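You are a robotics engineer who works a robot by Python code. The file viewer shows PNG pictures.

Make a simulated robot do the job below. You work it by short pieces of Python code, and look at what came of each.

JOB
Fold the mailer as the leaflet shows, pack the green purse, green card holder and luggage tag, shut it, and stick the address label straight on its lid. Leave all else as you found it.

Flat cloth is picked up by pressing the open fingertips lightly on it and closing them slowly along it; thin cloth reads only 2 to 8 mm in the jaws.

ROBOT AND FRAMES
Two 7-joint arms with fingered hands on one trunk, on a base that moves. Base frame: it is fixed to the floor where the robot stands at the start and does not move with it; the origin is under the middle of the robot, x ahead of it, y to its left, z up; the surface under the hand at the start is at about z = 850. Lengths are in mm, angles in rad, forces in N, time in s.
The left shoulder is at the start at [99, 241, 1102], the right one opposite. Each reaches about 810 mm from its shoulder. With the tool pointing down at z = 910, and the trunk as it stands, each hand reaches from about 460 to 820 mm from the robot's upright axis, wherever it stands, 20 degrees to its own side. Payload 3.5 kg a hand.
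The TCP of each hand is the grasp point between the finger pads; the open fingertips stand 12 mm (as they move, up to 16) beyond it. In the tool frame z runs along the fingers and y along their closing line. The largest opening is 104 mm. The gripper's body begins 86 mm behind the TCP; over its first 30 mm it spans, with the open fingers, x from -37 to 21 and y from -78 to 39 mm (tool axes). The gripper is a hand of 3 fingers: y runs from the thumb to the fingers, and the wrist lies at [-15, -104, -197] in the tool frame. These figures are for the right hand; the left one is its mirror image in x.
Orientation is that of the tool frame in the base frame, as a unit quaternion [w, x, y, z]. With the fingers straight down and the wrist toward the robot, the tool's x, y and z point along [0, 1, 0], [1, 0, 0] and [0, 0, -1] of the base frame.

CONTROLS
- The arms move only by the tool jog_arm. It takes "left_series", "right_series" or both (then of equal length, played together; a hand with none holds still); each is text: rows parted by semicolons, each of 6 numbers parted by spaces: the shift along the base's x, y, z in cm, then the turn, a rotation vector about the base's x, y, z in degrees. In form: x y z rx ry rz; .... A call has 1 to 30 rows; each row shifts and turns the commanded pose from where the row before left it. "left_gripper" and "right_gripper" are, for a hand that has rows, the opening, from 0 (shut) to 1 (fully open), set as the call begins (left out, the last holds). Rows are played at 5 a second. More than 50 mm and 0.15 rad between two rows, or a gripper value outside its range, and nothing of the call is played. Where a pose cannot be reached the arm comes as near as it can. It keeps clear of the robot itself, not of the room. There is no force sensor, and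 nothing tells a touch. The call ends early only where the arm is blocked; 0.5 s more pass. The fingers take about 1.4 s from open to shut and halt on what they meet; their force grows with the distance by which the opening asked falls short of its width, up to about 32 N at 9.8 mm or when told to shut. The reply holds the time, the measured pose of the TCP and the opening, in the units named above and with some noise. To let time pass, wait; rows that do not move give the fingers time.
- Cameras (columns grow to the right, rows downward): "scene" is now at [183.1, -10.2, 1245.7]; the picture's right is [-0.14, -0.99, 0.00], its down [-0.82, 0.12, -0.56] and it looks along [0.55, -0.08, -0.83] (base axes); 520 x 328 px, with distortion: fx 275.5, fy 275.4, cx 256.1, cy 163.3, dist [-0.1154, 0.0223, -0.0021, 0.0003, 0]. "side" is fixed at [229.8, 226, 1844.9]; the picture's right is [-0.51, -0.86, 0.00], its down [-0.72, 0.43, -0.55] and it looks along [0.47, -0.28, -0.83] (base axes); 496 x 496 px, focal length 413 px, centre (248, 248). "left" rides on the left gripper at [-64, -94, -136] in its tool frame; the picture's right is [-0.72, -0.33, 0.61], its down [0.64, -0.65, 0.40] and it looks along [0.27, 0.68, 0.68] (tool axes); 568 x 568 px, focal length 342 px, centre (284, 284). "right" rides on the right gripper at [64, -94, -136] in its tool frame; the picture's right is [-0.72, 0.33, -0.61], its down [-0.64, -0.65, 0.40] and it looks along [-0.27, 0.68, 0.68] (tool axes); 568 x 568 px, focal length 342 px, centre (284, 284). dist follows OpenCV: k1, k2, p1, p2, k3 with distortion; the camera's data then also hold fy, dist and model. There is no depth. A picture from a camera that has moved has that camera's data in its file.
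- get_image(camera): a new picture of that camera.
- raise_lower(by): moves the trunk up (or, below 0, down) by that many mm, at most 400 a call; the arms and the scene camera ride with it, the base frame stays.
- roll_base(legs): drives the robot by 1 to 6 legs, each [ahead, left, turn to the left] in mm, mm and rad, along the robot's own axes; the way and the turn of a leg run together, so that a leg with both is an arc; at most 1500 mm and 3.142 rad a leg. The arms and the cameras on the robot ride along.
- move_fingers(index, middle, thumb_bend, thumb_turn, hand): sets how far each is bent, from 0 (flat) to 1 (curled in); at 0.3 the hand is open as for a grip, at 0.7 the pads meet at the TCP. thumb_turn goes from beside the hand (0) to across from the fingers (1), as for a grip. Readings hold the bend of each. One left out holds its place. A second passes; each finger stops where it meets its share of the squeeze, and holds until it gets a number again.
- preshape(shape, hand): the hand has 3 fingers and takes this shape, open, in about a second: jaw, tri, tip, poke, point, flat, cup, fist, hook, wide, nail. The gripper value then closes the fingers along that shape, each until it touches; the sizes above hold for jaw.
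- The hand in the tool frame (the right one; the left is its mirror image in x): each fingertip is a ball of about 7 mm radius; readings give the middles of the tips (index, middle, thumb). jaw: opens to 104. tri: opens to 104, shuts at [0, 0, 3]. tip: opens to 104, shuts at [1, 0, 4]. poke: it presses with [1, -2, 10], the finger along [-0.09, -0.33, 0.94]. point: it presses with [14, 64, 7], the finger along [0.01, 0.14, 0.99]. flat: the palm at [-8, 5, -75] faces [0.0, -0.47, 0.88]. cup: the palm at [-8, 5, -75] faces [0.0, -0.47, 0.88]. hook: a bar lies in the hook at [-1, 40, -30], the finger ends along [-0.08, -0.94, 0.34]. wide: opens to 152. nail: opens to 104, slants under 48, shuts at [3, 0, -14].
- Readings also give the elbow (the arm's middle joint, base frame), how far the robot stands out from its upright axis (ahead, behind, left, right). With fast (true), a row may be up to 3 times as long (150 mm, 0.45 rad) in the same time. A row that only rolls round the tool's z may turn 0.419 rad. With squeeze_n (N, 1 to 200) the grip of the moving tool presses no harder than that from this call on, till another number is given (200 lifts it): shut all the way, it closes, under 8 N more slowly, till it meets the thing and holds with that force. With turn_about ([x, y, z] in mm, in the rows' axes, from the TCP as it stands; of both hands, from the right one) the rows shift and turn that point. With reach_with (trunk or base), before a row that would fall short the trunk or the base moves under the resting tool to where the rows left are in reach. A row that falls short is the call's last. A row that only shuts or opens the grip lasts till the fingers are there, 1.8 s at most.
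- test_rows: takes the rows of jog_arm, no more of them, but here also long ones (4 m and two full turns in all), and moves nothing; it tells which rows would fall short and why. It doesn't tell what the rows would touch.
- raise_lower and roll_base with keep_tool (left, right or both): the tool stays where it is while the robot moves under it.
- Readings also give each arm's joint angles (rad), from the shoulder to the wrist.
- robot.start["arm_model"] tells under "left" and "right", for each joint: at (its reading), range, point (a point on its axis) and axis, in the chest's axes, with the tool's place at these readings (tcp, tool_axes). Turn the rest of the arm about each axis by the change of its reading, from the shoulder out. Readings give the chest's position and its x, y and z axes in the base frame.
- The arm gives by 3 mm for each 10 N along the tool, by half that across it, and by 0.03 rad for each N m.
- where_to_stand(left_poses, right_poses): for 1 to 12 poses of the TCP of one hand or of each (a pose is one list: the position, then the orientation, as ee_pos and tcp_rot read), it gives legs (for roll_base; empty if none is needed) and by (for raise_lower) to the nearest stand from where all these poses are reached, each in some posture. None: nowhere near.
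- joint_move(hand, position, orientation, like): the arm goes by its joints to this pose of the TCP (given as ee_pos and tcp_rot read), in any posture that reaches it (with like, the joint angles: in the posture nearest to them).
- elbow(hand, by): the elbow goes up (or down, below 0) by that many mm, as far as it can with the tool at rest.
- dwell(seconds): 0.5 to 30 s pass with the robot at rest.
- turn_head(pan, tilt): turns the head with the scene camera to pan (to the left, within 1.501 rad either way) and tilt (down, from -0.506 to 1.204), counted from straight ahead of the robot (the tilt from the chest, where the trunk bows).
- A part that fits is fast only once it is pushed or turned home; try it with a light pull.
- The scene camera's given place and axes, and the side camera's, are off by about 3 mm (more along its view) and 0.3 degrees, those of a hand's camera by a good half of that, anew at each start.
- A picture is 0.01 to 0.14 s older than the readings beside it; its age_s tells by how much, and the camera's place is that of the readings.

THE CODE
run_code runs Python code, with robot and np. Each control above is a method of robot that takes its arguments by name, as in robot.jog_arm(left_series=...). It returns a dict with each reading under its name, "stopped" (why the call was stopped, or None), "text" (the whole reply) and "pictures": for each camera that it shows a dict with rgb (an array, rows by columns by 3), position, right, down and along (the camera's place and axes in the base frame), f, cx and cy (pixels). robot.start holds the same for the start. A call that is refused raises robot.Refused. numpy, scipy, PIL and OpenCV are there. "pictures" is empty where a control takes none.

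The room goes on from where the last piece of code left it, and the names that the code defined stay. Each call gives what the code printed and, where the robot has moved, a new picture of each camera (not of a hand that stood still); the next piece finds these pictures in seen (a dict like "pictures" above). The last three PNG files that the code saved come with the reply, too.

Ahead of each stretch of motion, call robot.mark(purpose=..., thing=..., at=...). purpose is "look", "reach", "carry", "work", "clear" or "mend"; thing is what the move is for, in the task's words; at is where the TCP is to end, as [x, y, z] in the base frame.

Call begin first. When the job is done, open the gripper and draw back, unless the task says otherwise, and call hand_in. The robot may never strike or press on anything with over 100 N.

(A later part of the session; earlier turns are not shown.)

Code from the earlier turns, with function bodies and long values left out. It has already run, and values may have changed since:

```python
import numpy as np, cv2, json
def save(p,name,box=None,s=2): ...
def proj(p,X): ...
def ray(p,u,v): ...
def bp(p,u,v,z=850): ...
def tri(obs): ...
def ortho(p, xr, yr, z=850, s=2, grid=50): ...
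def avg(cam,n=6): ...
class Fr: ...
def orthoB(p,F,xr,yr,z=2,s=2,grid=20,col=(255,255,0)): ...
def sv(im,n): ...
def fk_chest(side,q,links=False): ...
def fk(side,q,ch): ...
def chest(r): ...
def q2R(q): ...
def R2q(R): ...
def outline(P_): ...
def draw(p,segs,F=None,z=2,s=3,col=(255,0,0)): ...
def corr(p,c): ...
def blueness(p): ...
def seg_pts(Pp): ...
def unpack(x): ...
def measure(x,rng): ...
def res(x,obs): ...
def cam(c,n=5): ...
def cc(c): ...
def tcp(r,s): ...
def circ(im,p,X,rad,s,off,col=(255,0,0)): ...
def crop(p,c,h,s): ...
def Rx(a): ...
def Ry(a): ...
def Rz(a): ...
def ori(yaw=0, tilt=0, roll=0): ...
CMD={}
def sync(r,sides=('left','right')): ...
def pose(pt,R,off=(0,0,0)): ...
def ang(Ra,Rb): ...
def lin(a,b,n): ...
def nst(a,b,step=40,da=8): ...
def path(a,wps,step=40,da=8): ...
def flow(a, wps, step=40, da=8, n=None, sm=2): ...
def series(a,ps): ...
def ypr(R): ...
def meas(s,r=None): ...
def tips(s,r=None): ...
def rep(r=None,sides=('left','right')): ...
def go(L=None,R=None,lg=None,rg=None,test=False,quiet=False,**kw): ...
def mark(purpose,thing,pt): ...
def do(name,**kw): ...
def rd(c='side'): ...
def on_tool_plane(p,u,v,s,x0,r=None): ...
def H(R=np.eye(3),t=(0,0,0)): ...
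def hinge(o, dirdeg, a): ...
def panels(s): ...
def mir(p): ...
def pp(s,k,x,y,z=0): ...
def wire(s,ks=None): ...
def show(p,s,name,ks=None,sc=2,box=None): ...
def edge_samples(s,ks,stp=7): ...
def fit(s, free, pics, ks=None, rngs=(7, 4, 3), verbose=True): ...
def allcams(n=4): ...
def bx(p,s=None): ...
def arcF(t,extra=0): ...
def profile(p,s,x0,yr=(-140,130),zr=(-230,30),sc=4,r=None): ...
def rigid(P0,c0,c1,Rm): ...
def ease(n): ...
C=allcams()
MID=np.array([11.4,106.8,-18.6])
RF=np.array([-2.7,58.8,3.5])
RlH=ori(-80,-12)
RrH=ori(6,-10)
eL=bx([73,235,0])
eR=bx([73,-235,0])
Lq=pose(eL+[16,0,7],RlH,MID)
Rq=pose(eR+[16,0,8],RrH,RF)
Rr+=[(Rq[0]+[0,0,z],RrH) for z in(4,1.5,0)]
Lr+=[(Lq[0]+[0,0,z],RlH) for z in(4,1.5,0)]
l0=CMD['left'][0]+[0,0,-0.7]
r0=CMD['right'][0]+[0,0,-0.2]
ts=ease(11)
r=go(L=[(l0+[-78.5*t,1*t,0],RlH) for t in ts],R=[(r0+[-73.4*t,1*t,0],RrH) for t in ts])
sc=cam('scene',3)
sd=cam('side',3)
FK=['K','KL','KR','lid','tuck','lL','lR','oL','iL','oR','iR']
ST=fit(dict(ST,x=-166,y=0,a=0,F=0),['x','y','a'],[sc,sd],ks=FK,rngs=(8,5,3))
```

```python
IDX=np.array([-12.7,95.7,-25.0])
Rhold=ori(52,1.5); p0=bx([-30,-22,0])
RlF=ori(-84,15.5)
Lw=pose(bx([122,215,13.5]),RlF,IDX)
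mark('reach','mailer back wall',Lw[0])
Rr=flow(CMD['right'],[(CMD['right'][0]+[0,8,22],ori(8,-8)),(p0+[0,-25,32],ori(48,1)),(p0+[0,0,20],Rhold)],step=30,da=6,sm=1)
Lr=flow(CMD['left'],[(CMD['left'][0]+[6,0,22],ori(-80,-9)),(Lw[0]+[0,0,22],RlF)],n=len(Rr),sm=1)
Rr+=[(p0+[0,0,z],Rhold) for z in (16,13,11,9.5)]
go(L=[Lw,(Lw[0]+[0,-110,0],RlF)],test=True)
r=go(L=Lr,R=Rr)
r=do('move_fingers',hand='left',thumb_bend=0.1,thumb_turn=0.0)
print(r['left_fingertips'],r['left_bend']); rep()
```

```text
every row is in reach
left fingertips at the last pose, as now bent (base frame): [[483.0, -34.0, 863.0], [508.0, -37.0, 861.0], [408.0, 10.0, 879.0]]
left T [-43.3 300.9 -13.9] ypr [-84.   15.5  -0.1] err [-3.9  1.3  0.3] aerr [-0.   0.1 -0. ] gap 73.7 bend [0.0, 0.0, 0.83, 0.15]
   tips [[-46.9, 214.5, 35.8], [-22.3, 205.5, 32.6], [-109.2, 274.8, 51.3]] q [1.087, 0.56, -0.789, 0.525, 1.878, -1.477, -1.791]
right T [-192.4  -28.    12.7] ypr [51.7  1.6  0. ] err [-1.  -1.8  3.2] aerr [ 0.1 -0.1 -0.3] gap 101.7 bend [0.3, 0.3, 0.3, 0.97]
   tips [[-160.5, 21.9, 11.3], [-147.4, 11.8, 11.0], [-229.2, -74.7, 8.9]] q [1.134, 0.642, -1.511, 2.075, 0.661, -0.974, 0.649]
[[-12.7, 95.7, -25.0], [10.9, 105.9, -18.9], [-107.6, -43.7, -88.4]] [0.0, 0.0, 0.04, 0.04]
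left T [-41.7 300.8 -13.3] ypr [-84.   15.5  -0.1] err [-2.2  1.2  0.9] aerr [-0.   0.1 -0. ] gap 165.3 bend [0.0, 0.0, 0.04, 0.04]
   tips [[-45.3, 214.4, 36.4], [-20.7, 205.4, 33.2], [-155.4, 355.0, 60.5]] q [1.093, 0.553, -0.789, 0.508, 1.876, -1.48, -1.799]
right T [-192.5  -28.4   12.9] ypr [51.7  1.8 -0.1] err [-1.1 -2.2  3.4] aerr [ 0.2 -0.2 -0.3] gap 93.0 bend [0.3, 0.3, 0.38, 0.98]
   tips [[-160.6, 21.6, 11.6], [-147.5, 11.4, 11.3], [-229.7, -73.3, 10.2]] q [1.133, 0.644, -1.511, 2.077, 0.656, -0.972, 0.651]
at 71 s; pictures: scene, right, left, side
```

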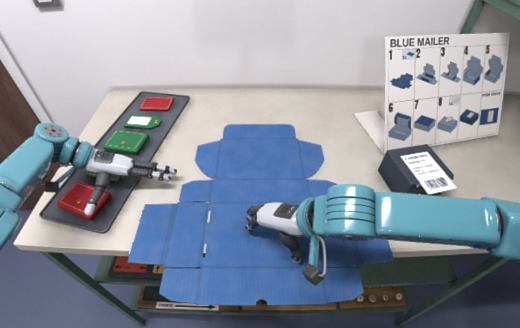

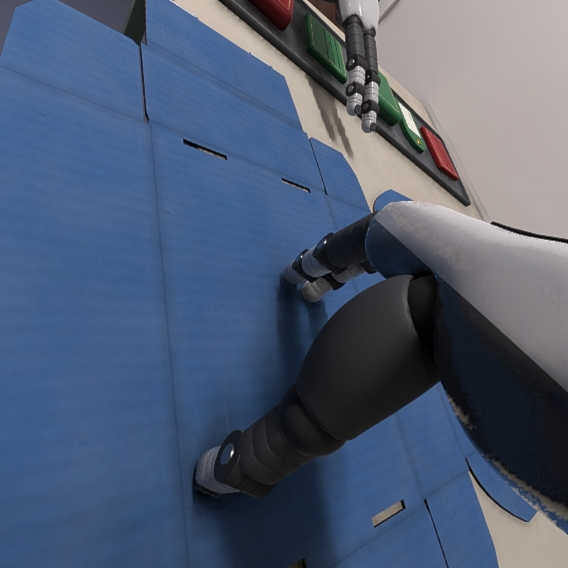

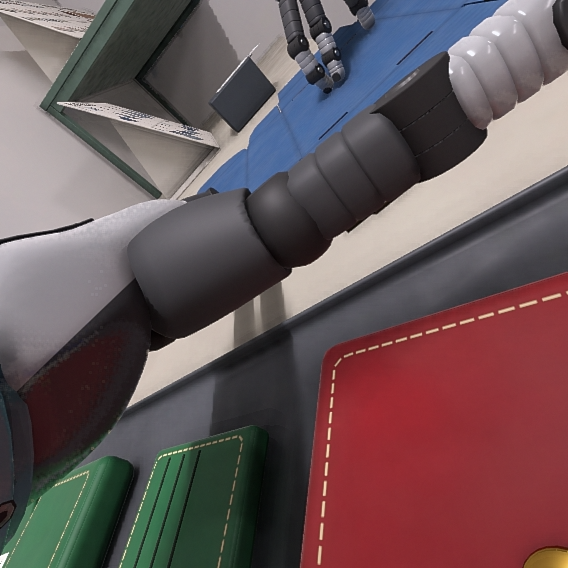

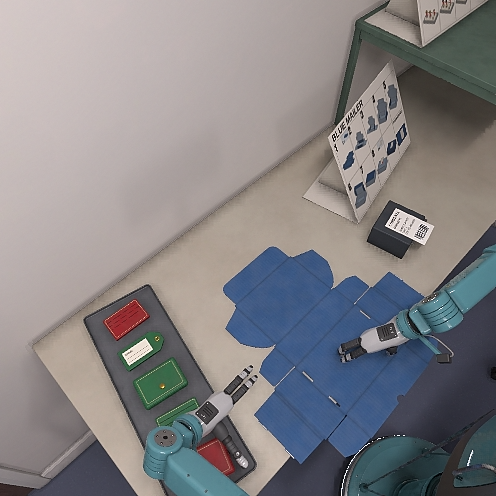

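```python
EDGE=np.array([-211.3,0,0.3]); hold0=CMD['right']
def tipped(a): return rigid(hold0,EDGE,EDGE,Ry(-a))
print(Ry(-18)@np.array([100,0,0]))
mark('work','mailer back wall',tipped(18)[0])
RlF=ori(-84,11.5,0); RlF=Ry(8)@RlF
Lw=pose([-42,212,26],RlF,IDX)
for n,v in dict(idx=IDX,mid=MID,thumb=[-107.6,-43.7,-88.4],tb=[-15,-24,-92],cam=[-64,-94,-136],wr=[15,-104,-197]).items(): print(n,Lw[0]+RlF@np.array(v))
ts=ease(9)
r=go(R=[tipped(18*t) for t in ts],L=lin(CMD['left'],Lw,9))
sc=cam('scene',3); sd=cam('side',3)
def tipstate(s,a):
    c=EDGE+Ry(-a)@(np.array([s['x'],s['y'],1.2])-EDGE); return dict(s,x=c[0],z=c[2],pit=-a)
S2=fit(dict(tipstate(ST,18),K=-26),['x','y','z','a','pit','K','lid','tuck'],[sc,sd],ks=FK,rngs=(8,5,3))
show(sc,S2,'a.png',sc=3); show(cam('left',2),S2,'b.png')
```

```text
[95.1  0.  30.9]
idx [-42. 212.  26.]
mid [-17.6 202.4  18.5]
thumb [-146.1  350.5   75.3]
tb [-52.  341.7  69.6]
cam [-104.2  413.5  106.4]
wr [-20.6 443.6 153. ]
left T [-49.  301.4 -15.7] ypr [-84.   11.2  -6.9] err [-4.2 -0.2  1.9] aerr [-0.4 -1.1 -0. ] gap 165.3 bend [0.0, 0.0, 0.04, 0.04]
   tips [[-47.1, 212.1, 28.6], [-23.1, 203.3, 21.8], [-152.2, 351.0, 74.8]] q [1.225, 0.443, -0.918, 0.241, 1.859, -1.559, -1.812]
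right T [-197.8  -26.3   18.4] ypr [ 50.4  12.4 -14.1] err [-2.6 -0.   3.2] aerr [-0.3  0.3 -0.3] gap 93.4 bend [0.3, 0.3, 0.38, 0.97]
   tips [[-166.9, 23.7, 26.3], [-154.4, 13.5, 30.1], [-229.8, -70.8, 5.5]] q [0.993, 0.66, -1.539, 2.229, 0.141, -1.068, 0.757]
348 medres 0.15 {'x': '-166.7+-0.2', 'y': '-2.9+-0.2', 'z': '15.3+-0.5', 'a': '0.5+-0.1', 'pit': '-16.7+-0.7', 'K': '-1.5+-1.5', 'lid': '-0.3+-1.3', 'tuck': '-0.4+-1.1'}
at 80 s; pictures: scene, right, left, side, a.png, b.png
```

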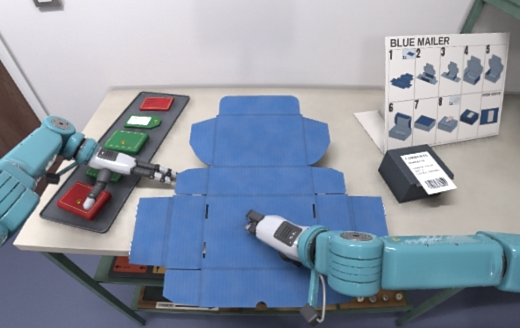

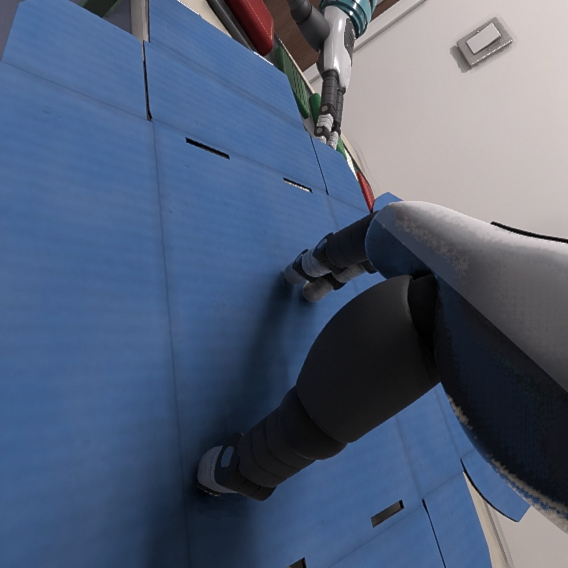

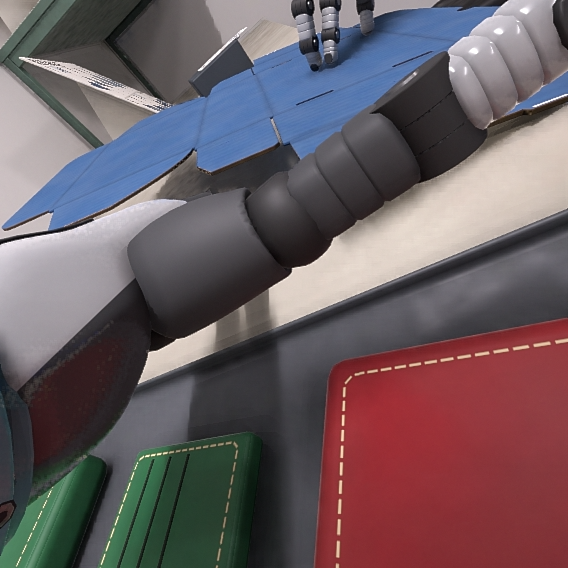

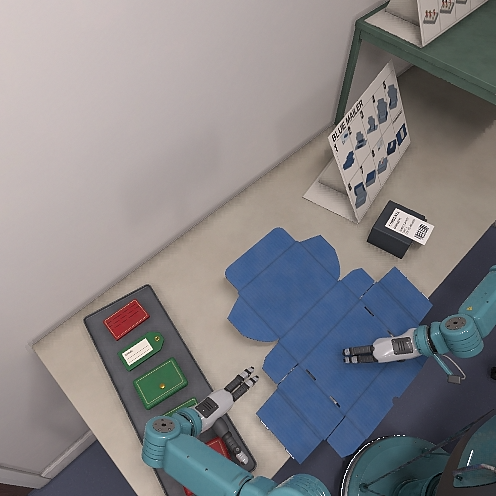

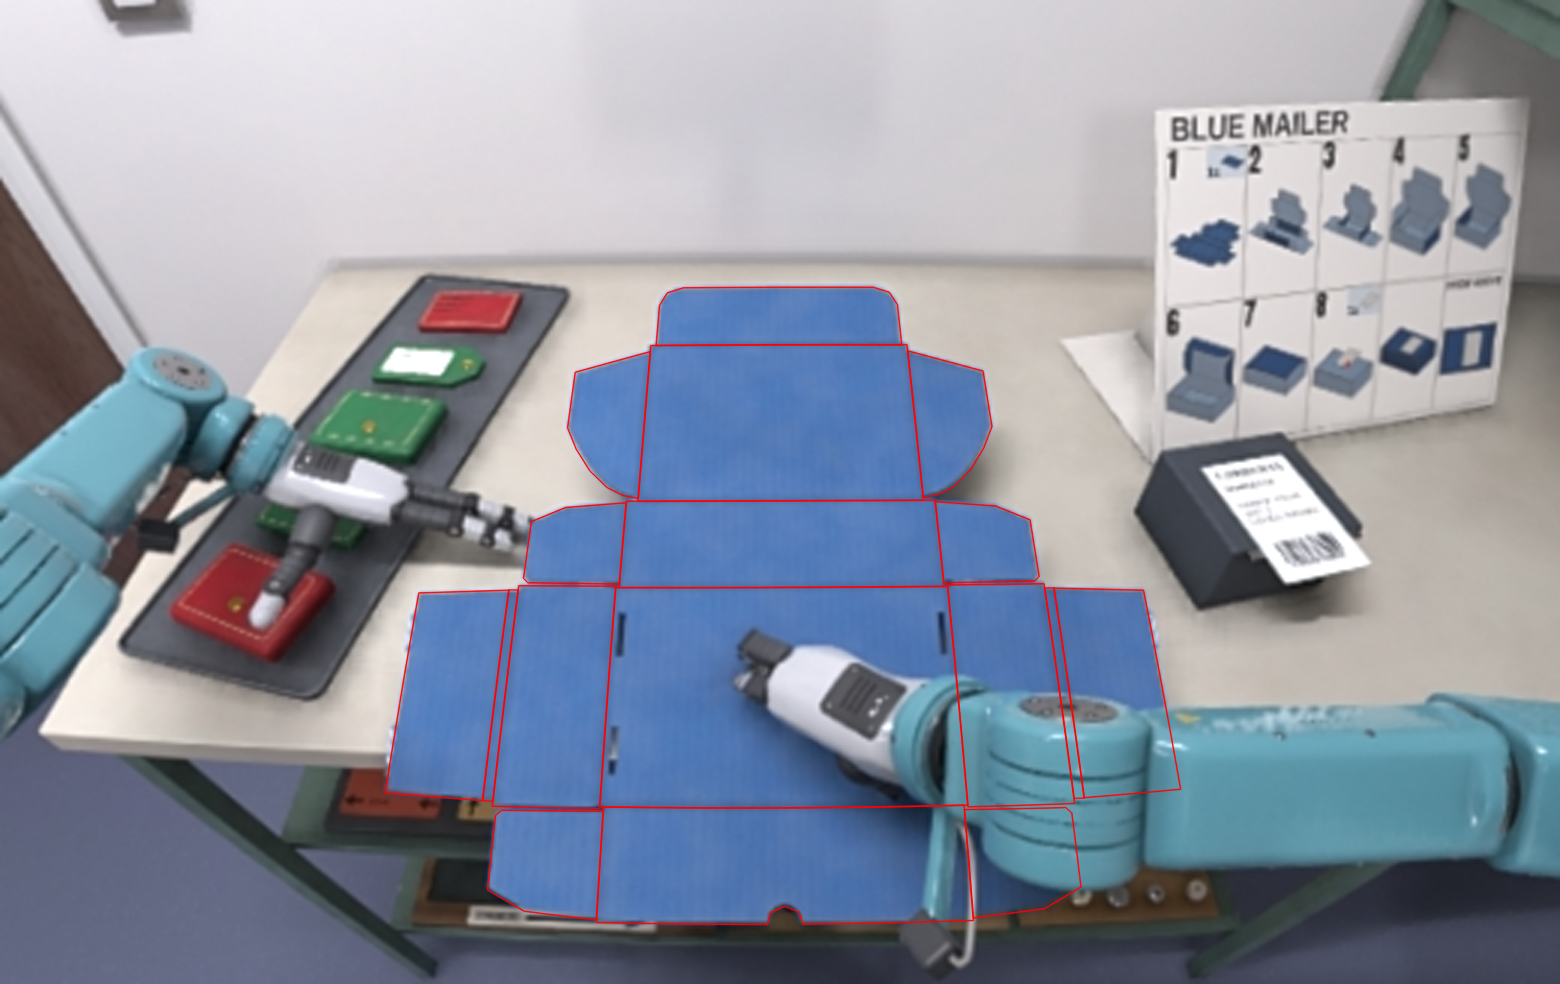

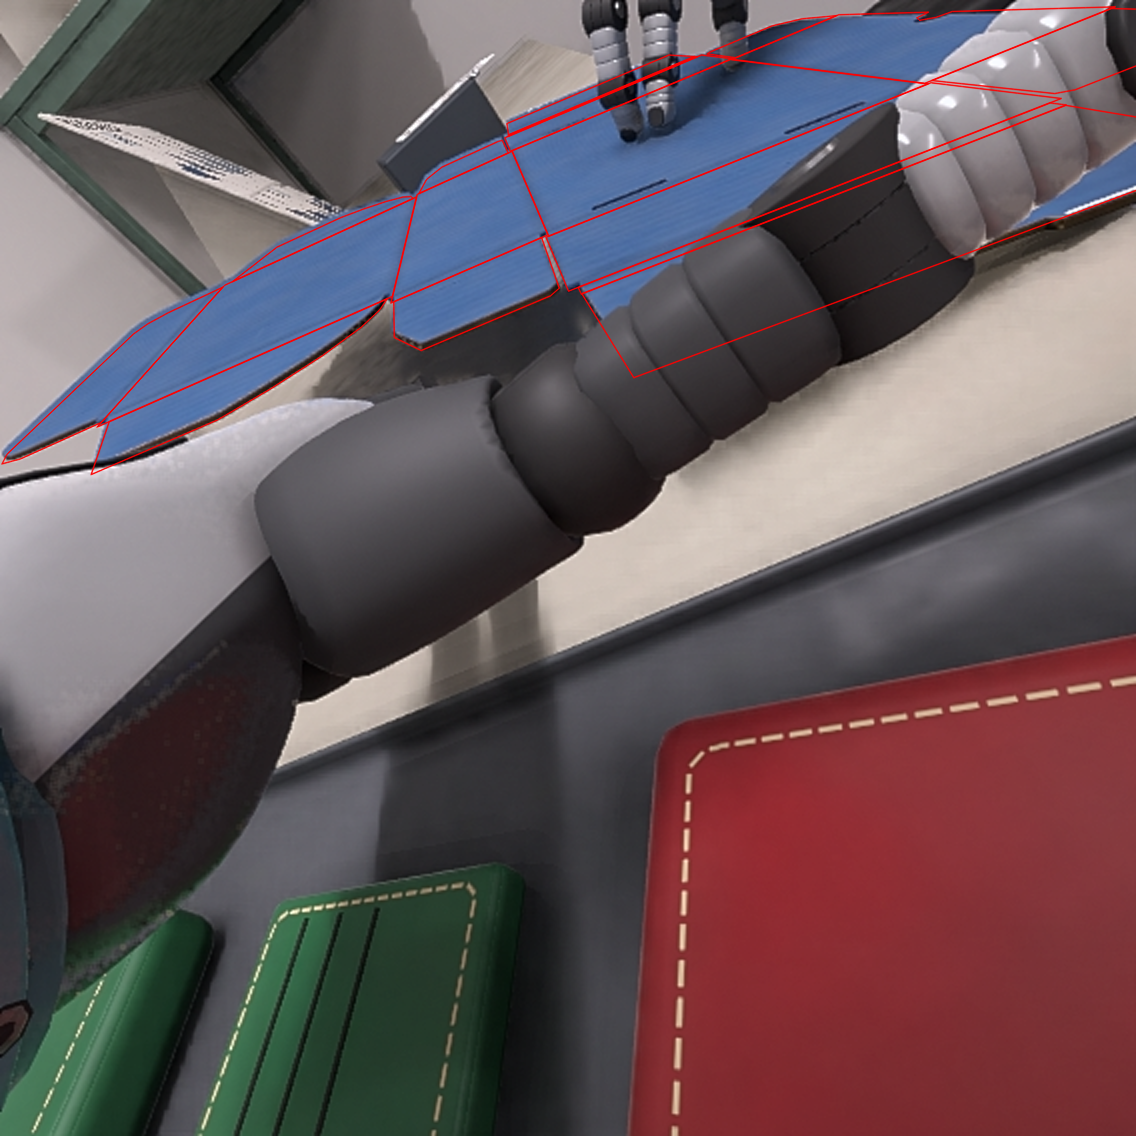

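```python
Li=pose([-40,100,22],RlF,IDX)
mark('reach','mailer back wall',Li[0])
r=go(L=path(CMD['left'],[(*pose([-41,165,22],RlF,IDX),16),(*Li,12)]))
mark('work','mailer back wall',tipped(0)[0])
Lu=pose([-43,100,36],RlF,IDX)
r=go(R=[tipped(18*(1-t)) for t in ease(9)],L=lin(CMD['left'],Lu,9))
sc=cam('scene',2); sd=cam('side',2)
S2=fit(dict(ST,K=45,KL=20),['x','y','a','pit','K','lid','KL'],[sc,sd],ks=FK+['F','FL','FR'],rngs=(10,6,3))
show(sc,S2,'a.png',sc=3); show(sd,S2,'b.png',sc=4,box=(180,180,470,490))
```

```text
left T [-46.3 188.2 -20.6] ypr [-84.2  11.2  -6.8] err [-3.6 -1.4  1. ] aerr [-0.4 -1.2 -0.1] gap 165.3 bend [0.0, 0.0, 0.04, 0.04]
   tips [[-44.7, 98.9, 23.7], [-20.7, 90.1, 16.9], [-149.4, 238.0, 69.9]] q [1.061, 0.456, -0.897, 0.775, 1.799, -1.33, -1.422]
left T [-48.8 191.9 -10.1] ypr [-83.3  10.1  -7.3] err [-3.1  2.3 -2.5] aerr [ 0.6 -0.6  0.6] gap 165.6 bend [0.06, 0.0, 0.04, 0.04]
   tips [[-43.3, 106.0, 25.6], [-21.6, 93.5, 25.4], [-151.6, 238.9, 82.3]] q [1.058, 0.489, -0.897, 0.85, 1.785, -1.326, -1.356]
right T [-192.8  -26.    20.1] ypr [51.7  3.9 -0.9] err [-1.4  0.2 10.6] aerr [ 1.4 -2.2 -0.3] gap 96.4 bend [0.3, 0.32, 0.34, 0.97]
   tips [[-160.9, 23.9, 21.0], [-148.0, 11.7, 20.5], [-229.8, -72.9, 13.9]] q [1.134, 0.656, -1.515, 2.101, 0.616, -0.956, 0.675]
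314 medres 0.27 {'x': '-161.8+-0.3', 'y': '-3.5+-0.3', 'a': '-0.6+-0.1', 'pit': '-11.0+-0.5', 'K': '26.1+-1.4', 'lid': '-1.1+-1.4', 'KL': '-1.3+-3.1'}
at 89 s; pictures: scene, right, left, side, a.png, b.png
```

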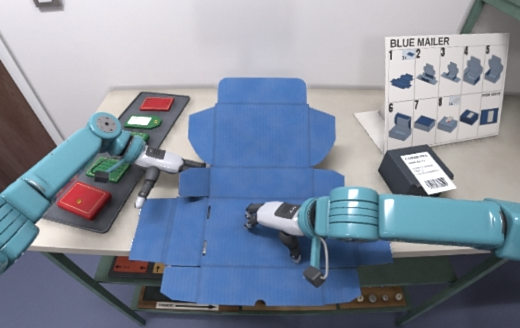

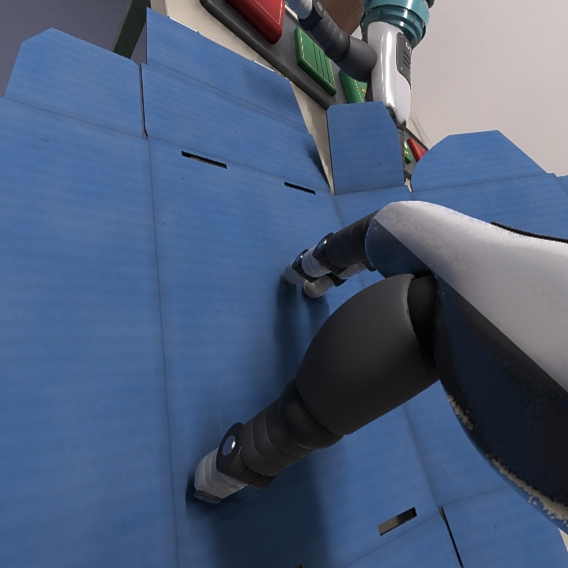

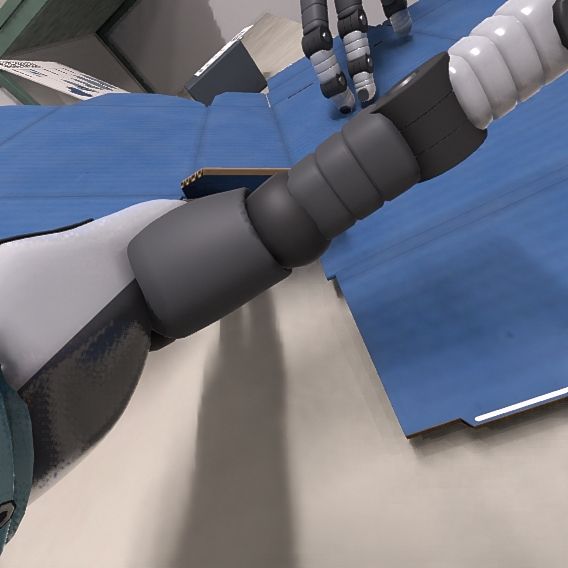

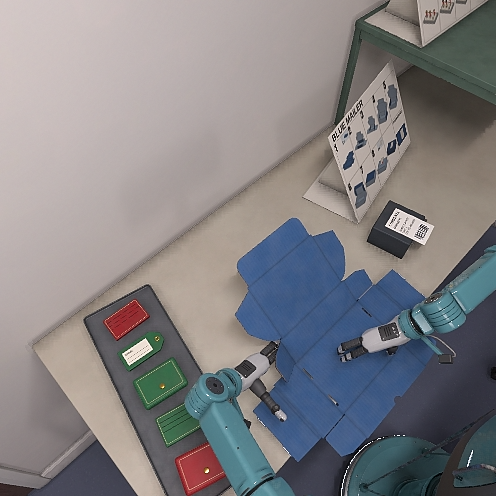

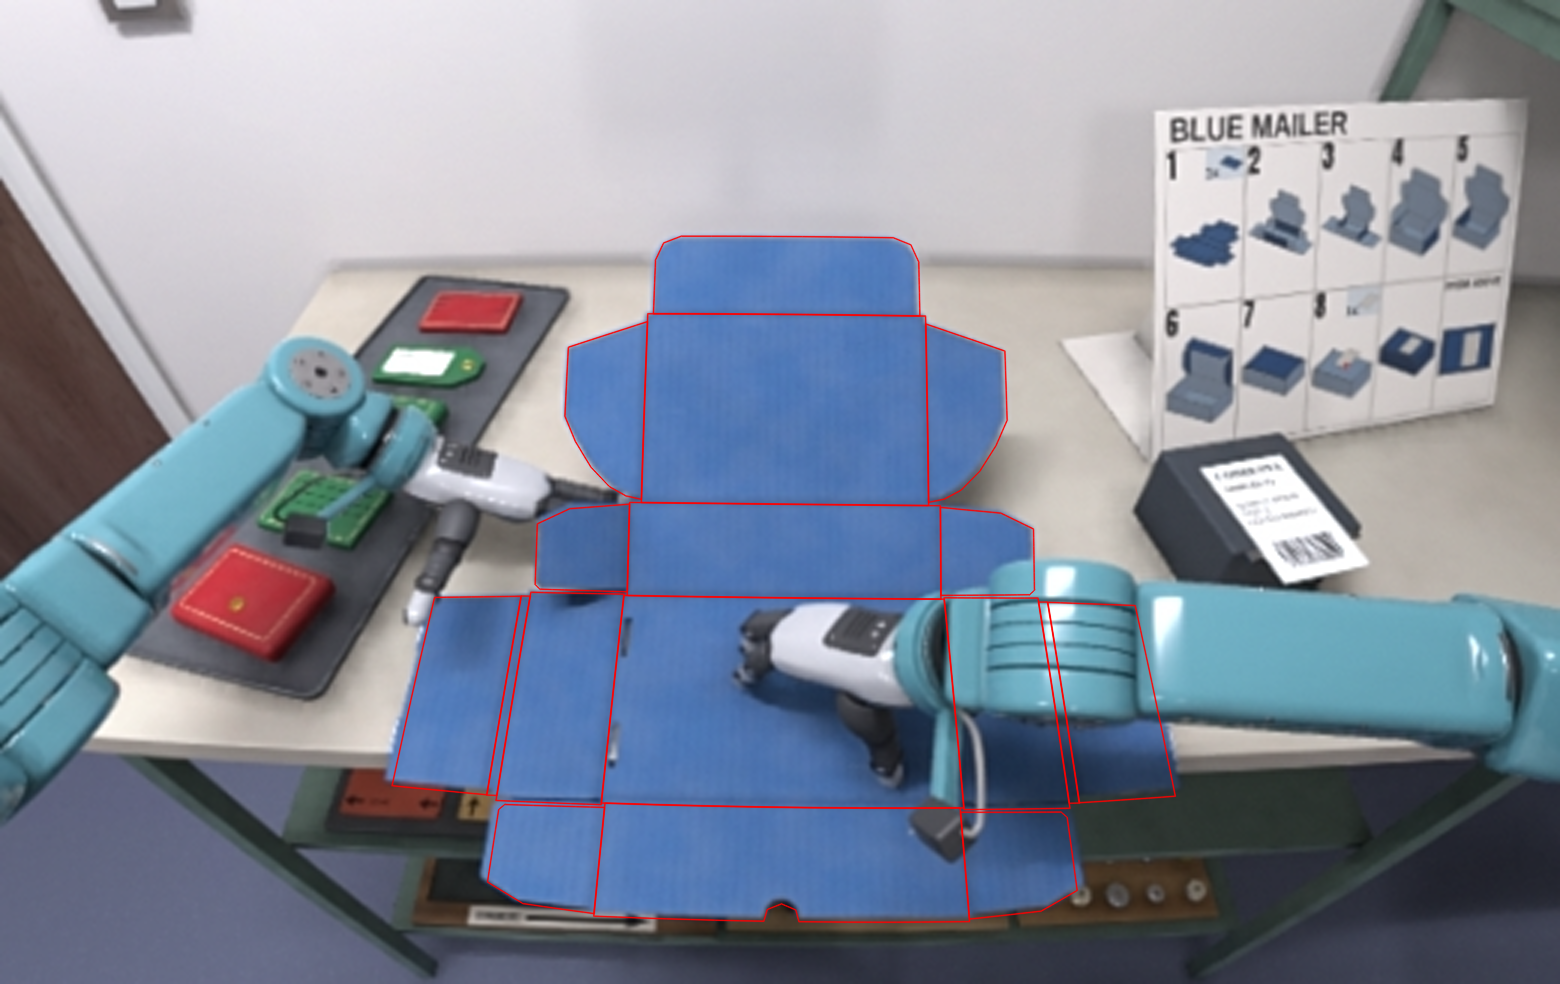

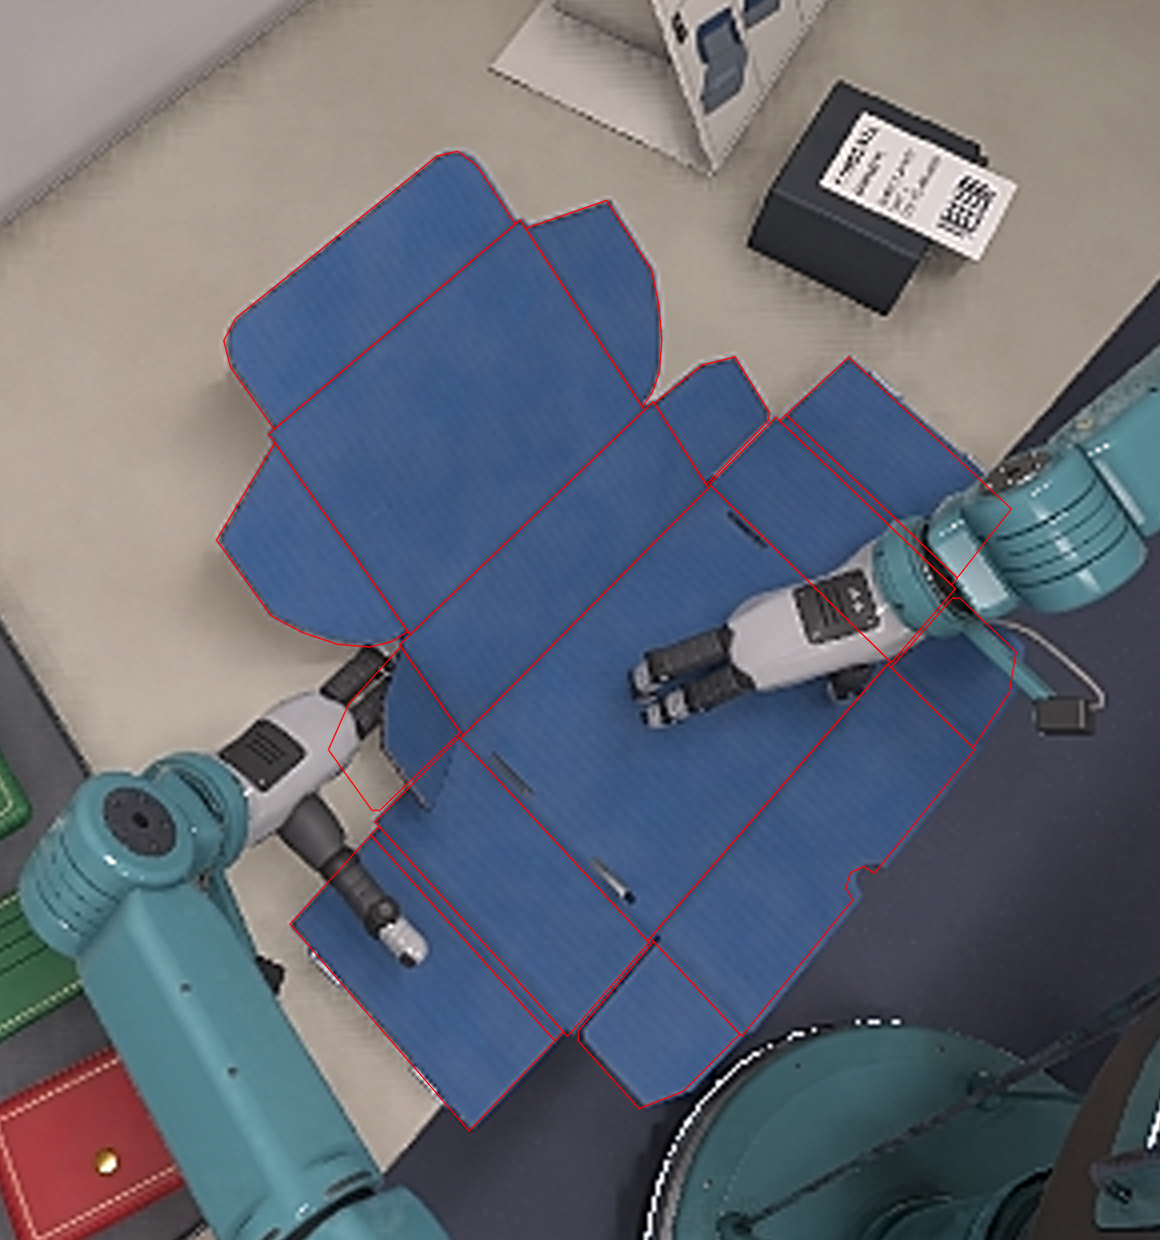

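```python
def arcK(phi,s,y,off=9,cx=-85.0):
    a=np.radians(phi); return np.array([cx+s*np.cos(a)+off*np.sin(a),y,1.5+s*np.sin(a)-off*np.cos(a)])
hold1=(hold0[0]+[0,0,-2.8],ori(52,0.3))
phis=[52,56,61,66,72,78,84,90]
Lr=[pose(arcK(f,55+5*min(1,i/3),100-14*min(1,(i+1)/4)),RlF,IDX) for i,f in enumerate(phis)]
mark('work','mailer back wall',Lr[-1][0])
Rr=[hold0,hold0]+lin(hold0,hold1,4)
r=go(L=Lr,R=Rr)
print(r['left_fingertips'])
sc=cam('scene',2); sd=cam('side',2)
S2=fit(dict(ST,K=80,KL=45,a=-1),['x','y','a','K','lid','KL'],[sc,sd],ks=FK+['F','FL','FR'],rngs=(12,8,5,3))
show(sc,S2,'a.png',sc=3); show(sd,S2,'b.png',sc=4,box=(180,180,470,490))
```

```text
left T [-81.6 177.5  16.7] ypr [-83.   10.7  -7.1] err [-2.8  1.9 -1.2] aerr [ 0.  -0.8  1. ] gap 166.7 bend [0.04, 0.0, 0.04, 0.04]
   tips [[-72.5, 90.5, 54.8], [-53.8, 79.7, 53.4], [-185.1, 224.6, 108.2]] q [0.972, 0.621, -0.876, 1.204, 1.773, -1.271, -1.145]
right T [-191.4  -25.6   14.6] ypr [51.8  2.5 -0.5] err [0.  0.7 7.9] aerr [ 1.4 -1.7 -0.1] gap 96.9 bend [0.3, 0.31, 0.34, 0.97]
   tips [[-159.6, 24.4, 14.0], [-147.0, 12.8, 12.5], [-227.9, -72.1, 10.2]] q [1.14, 0.644, -1.522, 2.08, 0.641, -0.967, 0.665]
[[-6.3, 93.0, -20.6], [10.9, 105.9, -18.9], [-107.6, -43.7, -88.4]]
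258 medres 0.62 {'x': '-155.7+-0.8', 'y': '-11.7+-0.3', 'a': '-2.0+-0.1', 'K': '87.9+-0.8', 'lid': '-5.1+-1.0', 'KL': '23.6+-1.4'}
at 94 s; pictures: scene, right, left, side, a.png, b.png
```

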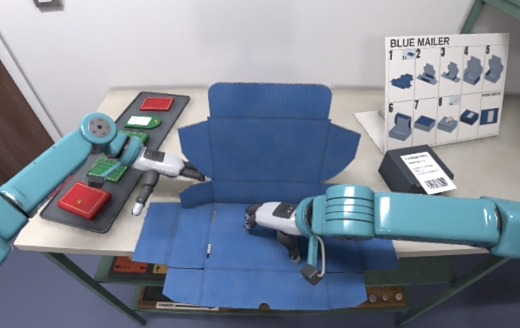

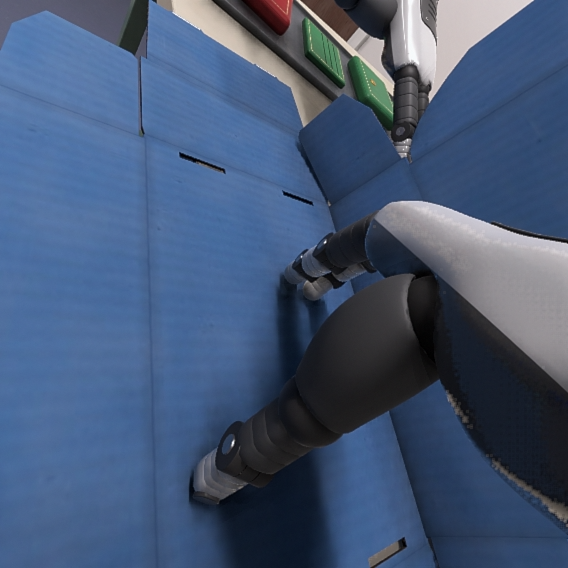

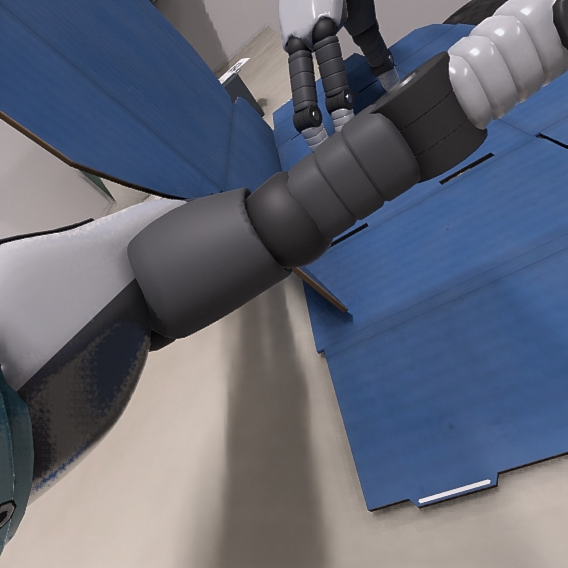

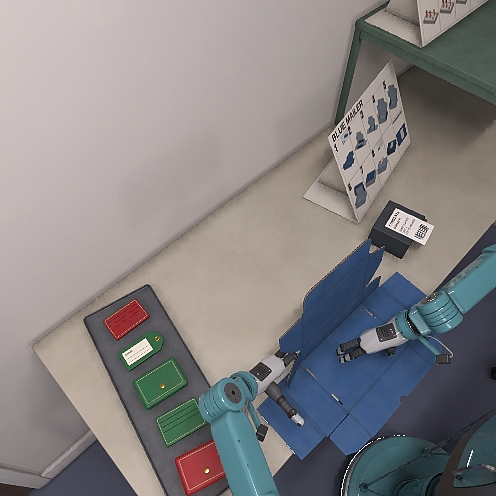

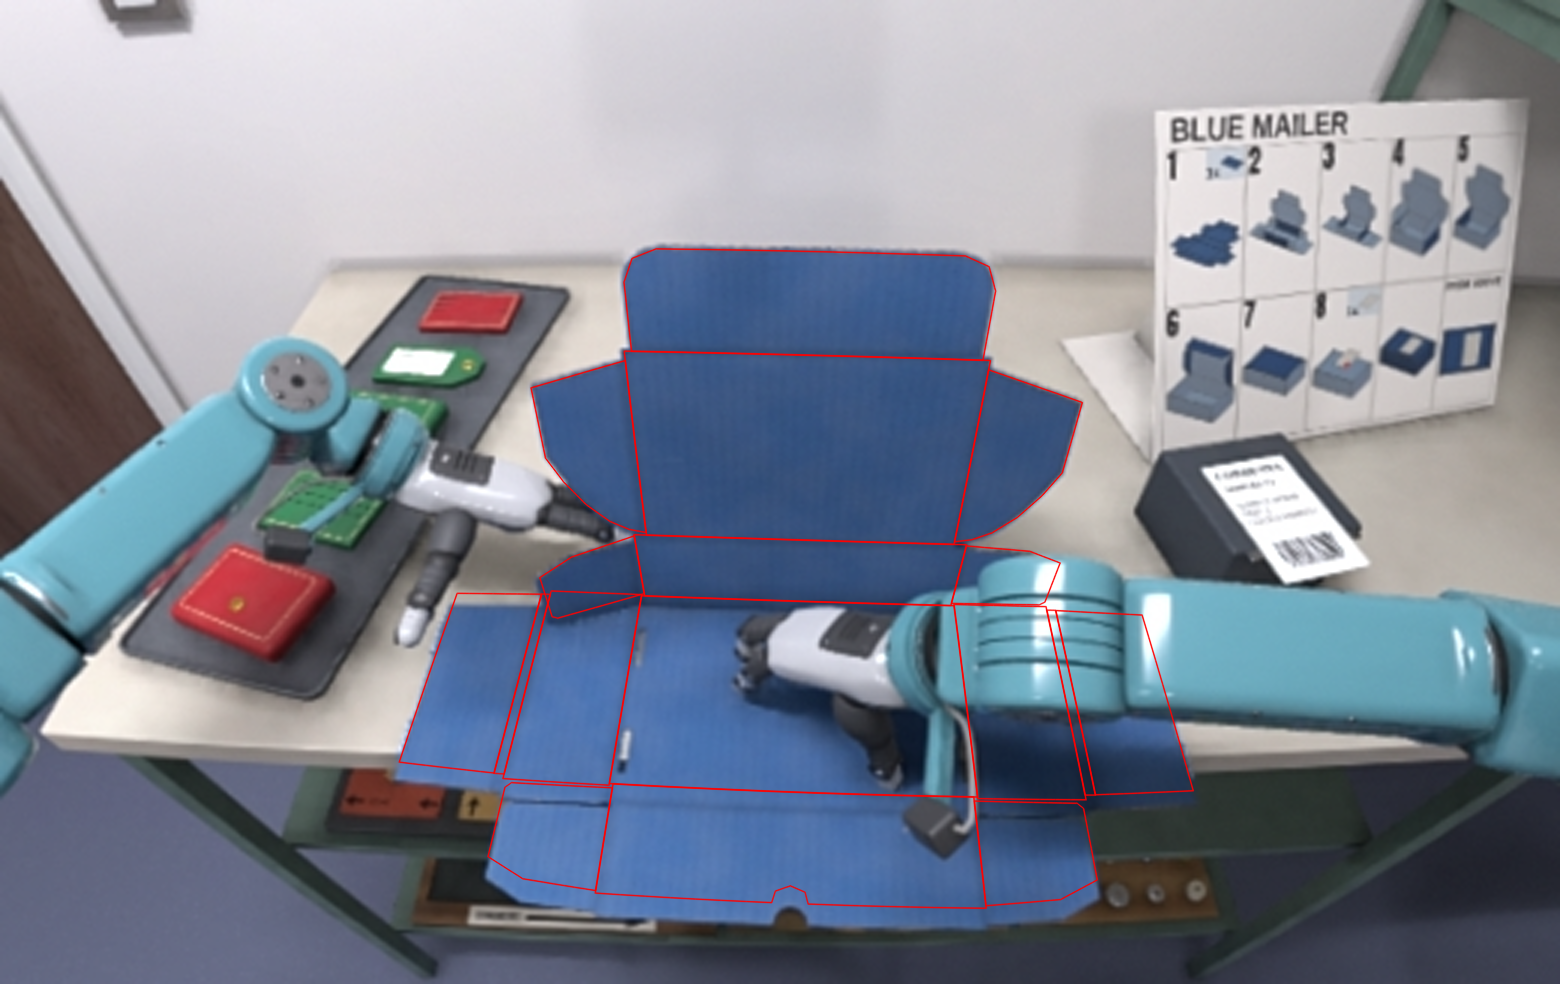

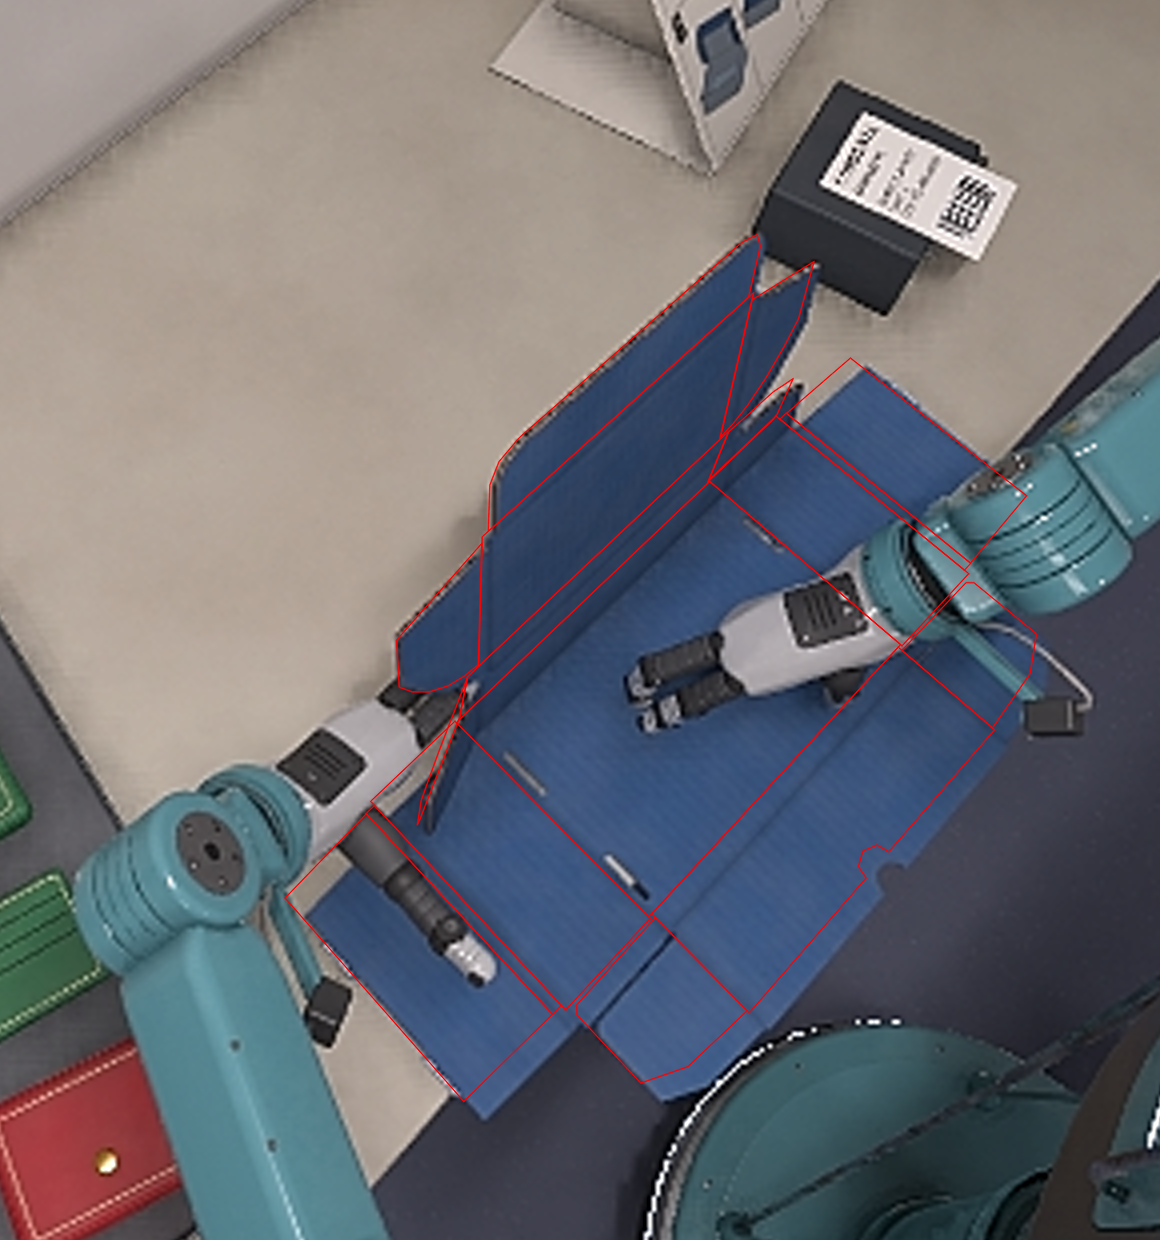

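```python
S2=fit(dict(ST,x=-170,y=-11,K=78,KL=25,a=-2,pit=-2,z=2.5),['x','y','z','pit','a','K','lid','KL','F'],[sc,sd],ks=FK+['F','FL','FR'],rngs=(6,4,3))
show(sc,S2,'a.png',sc=3); show(sd,S2,'b.png',sc=4,box=(180,180,470,490))
```

```text
296 medres 0.31 {'x': '-169.6+-0.5', 'y': '-11.0+-0.2', 'z': '3.6+-0.5', 'pit': '-1.3+-0.4', 'a': '-1.9+-0.1', 'K': '78.1+-1.0', 'lid': '2.8+-1.0', 'KL': '24.8+-1.5', 'F': '-8.3+-14.3'}
at 94 s; pictures: a.png, b.png
```

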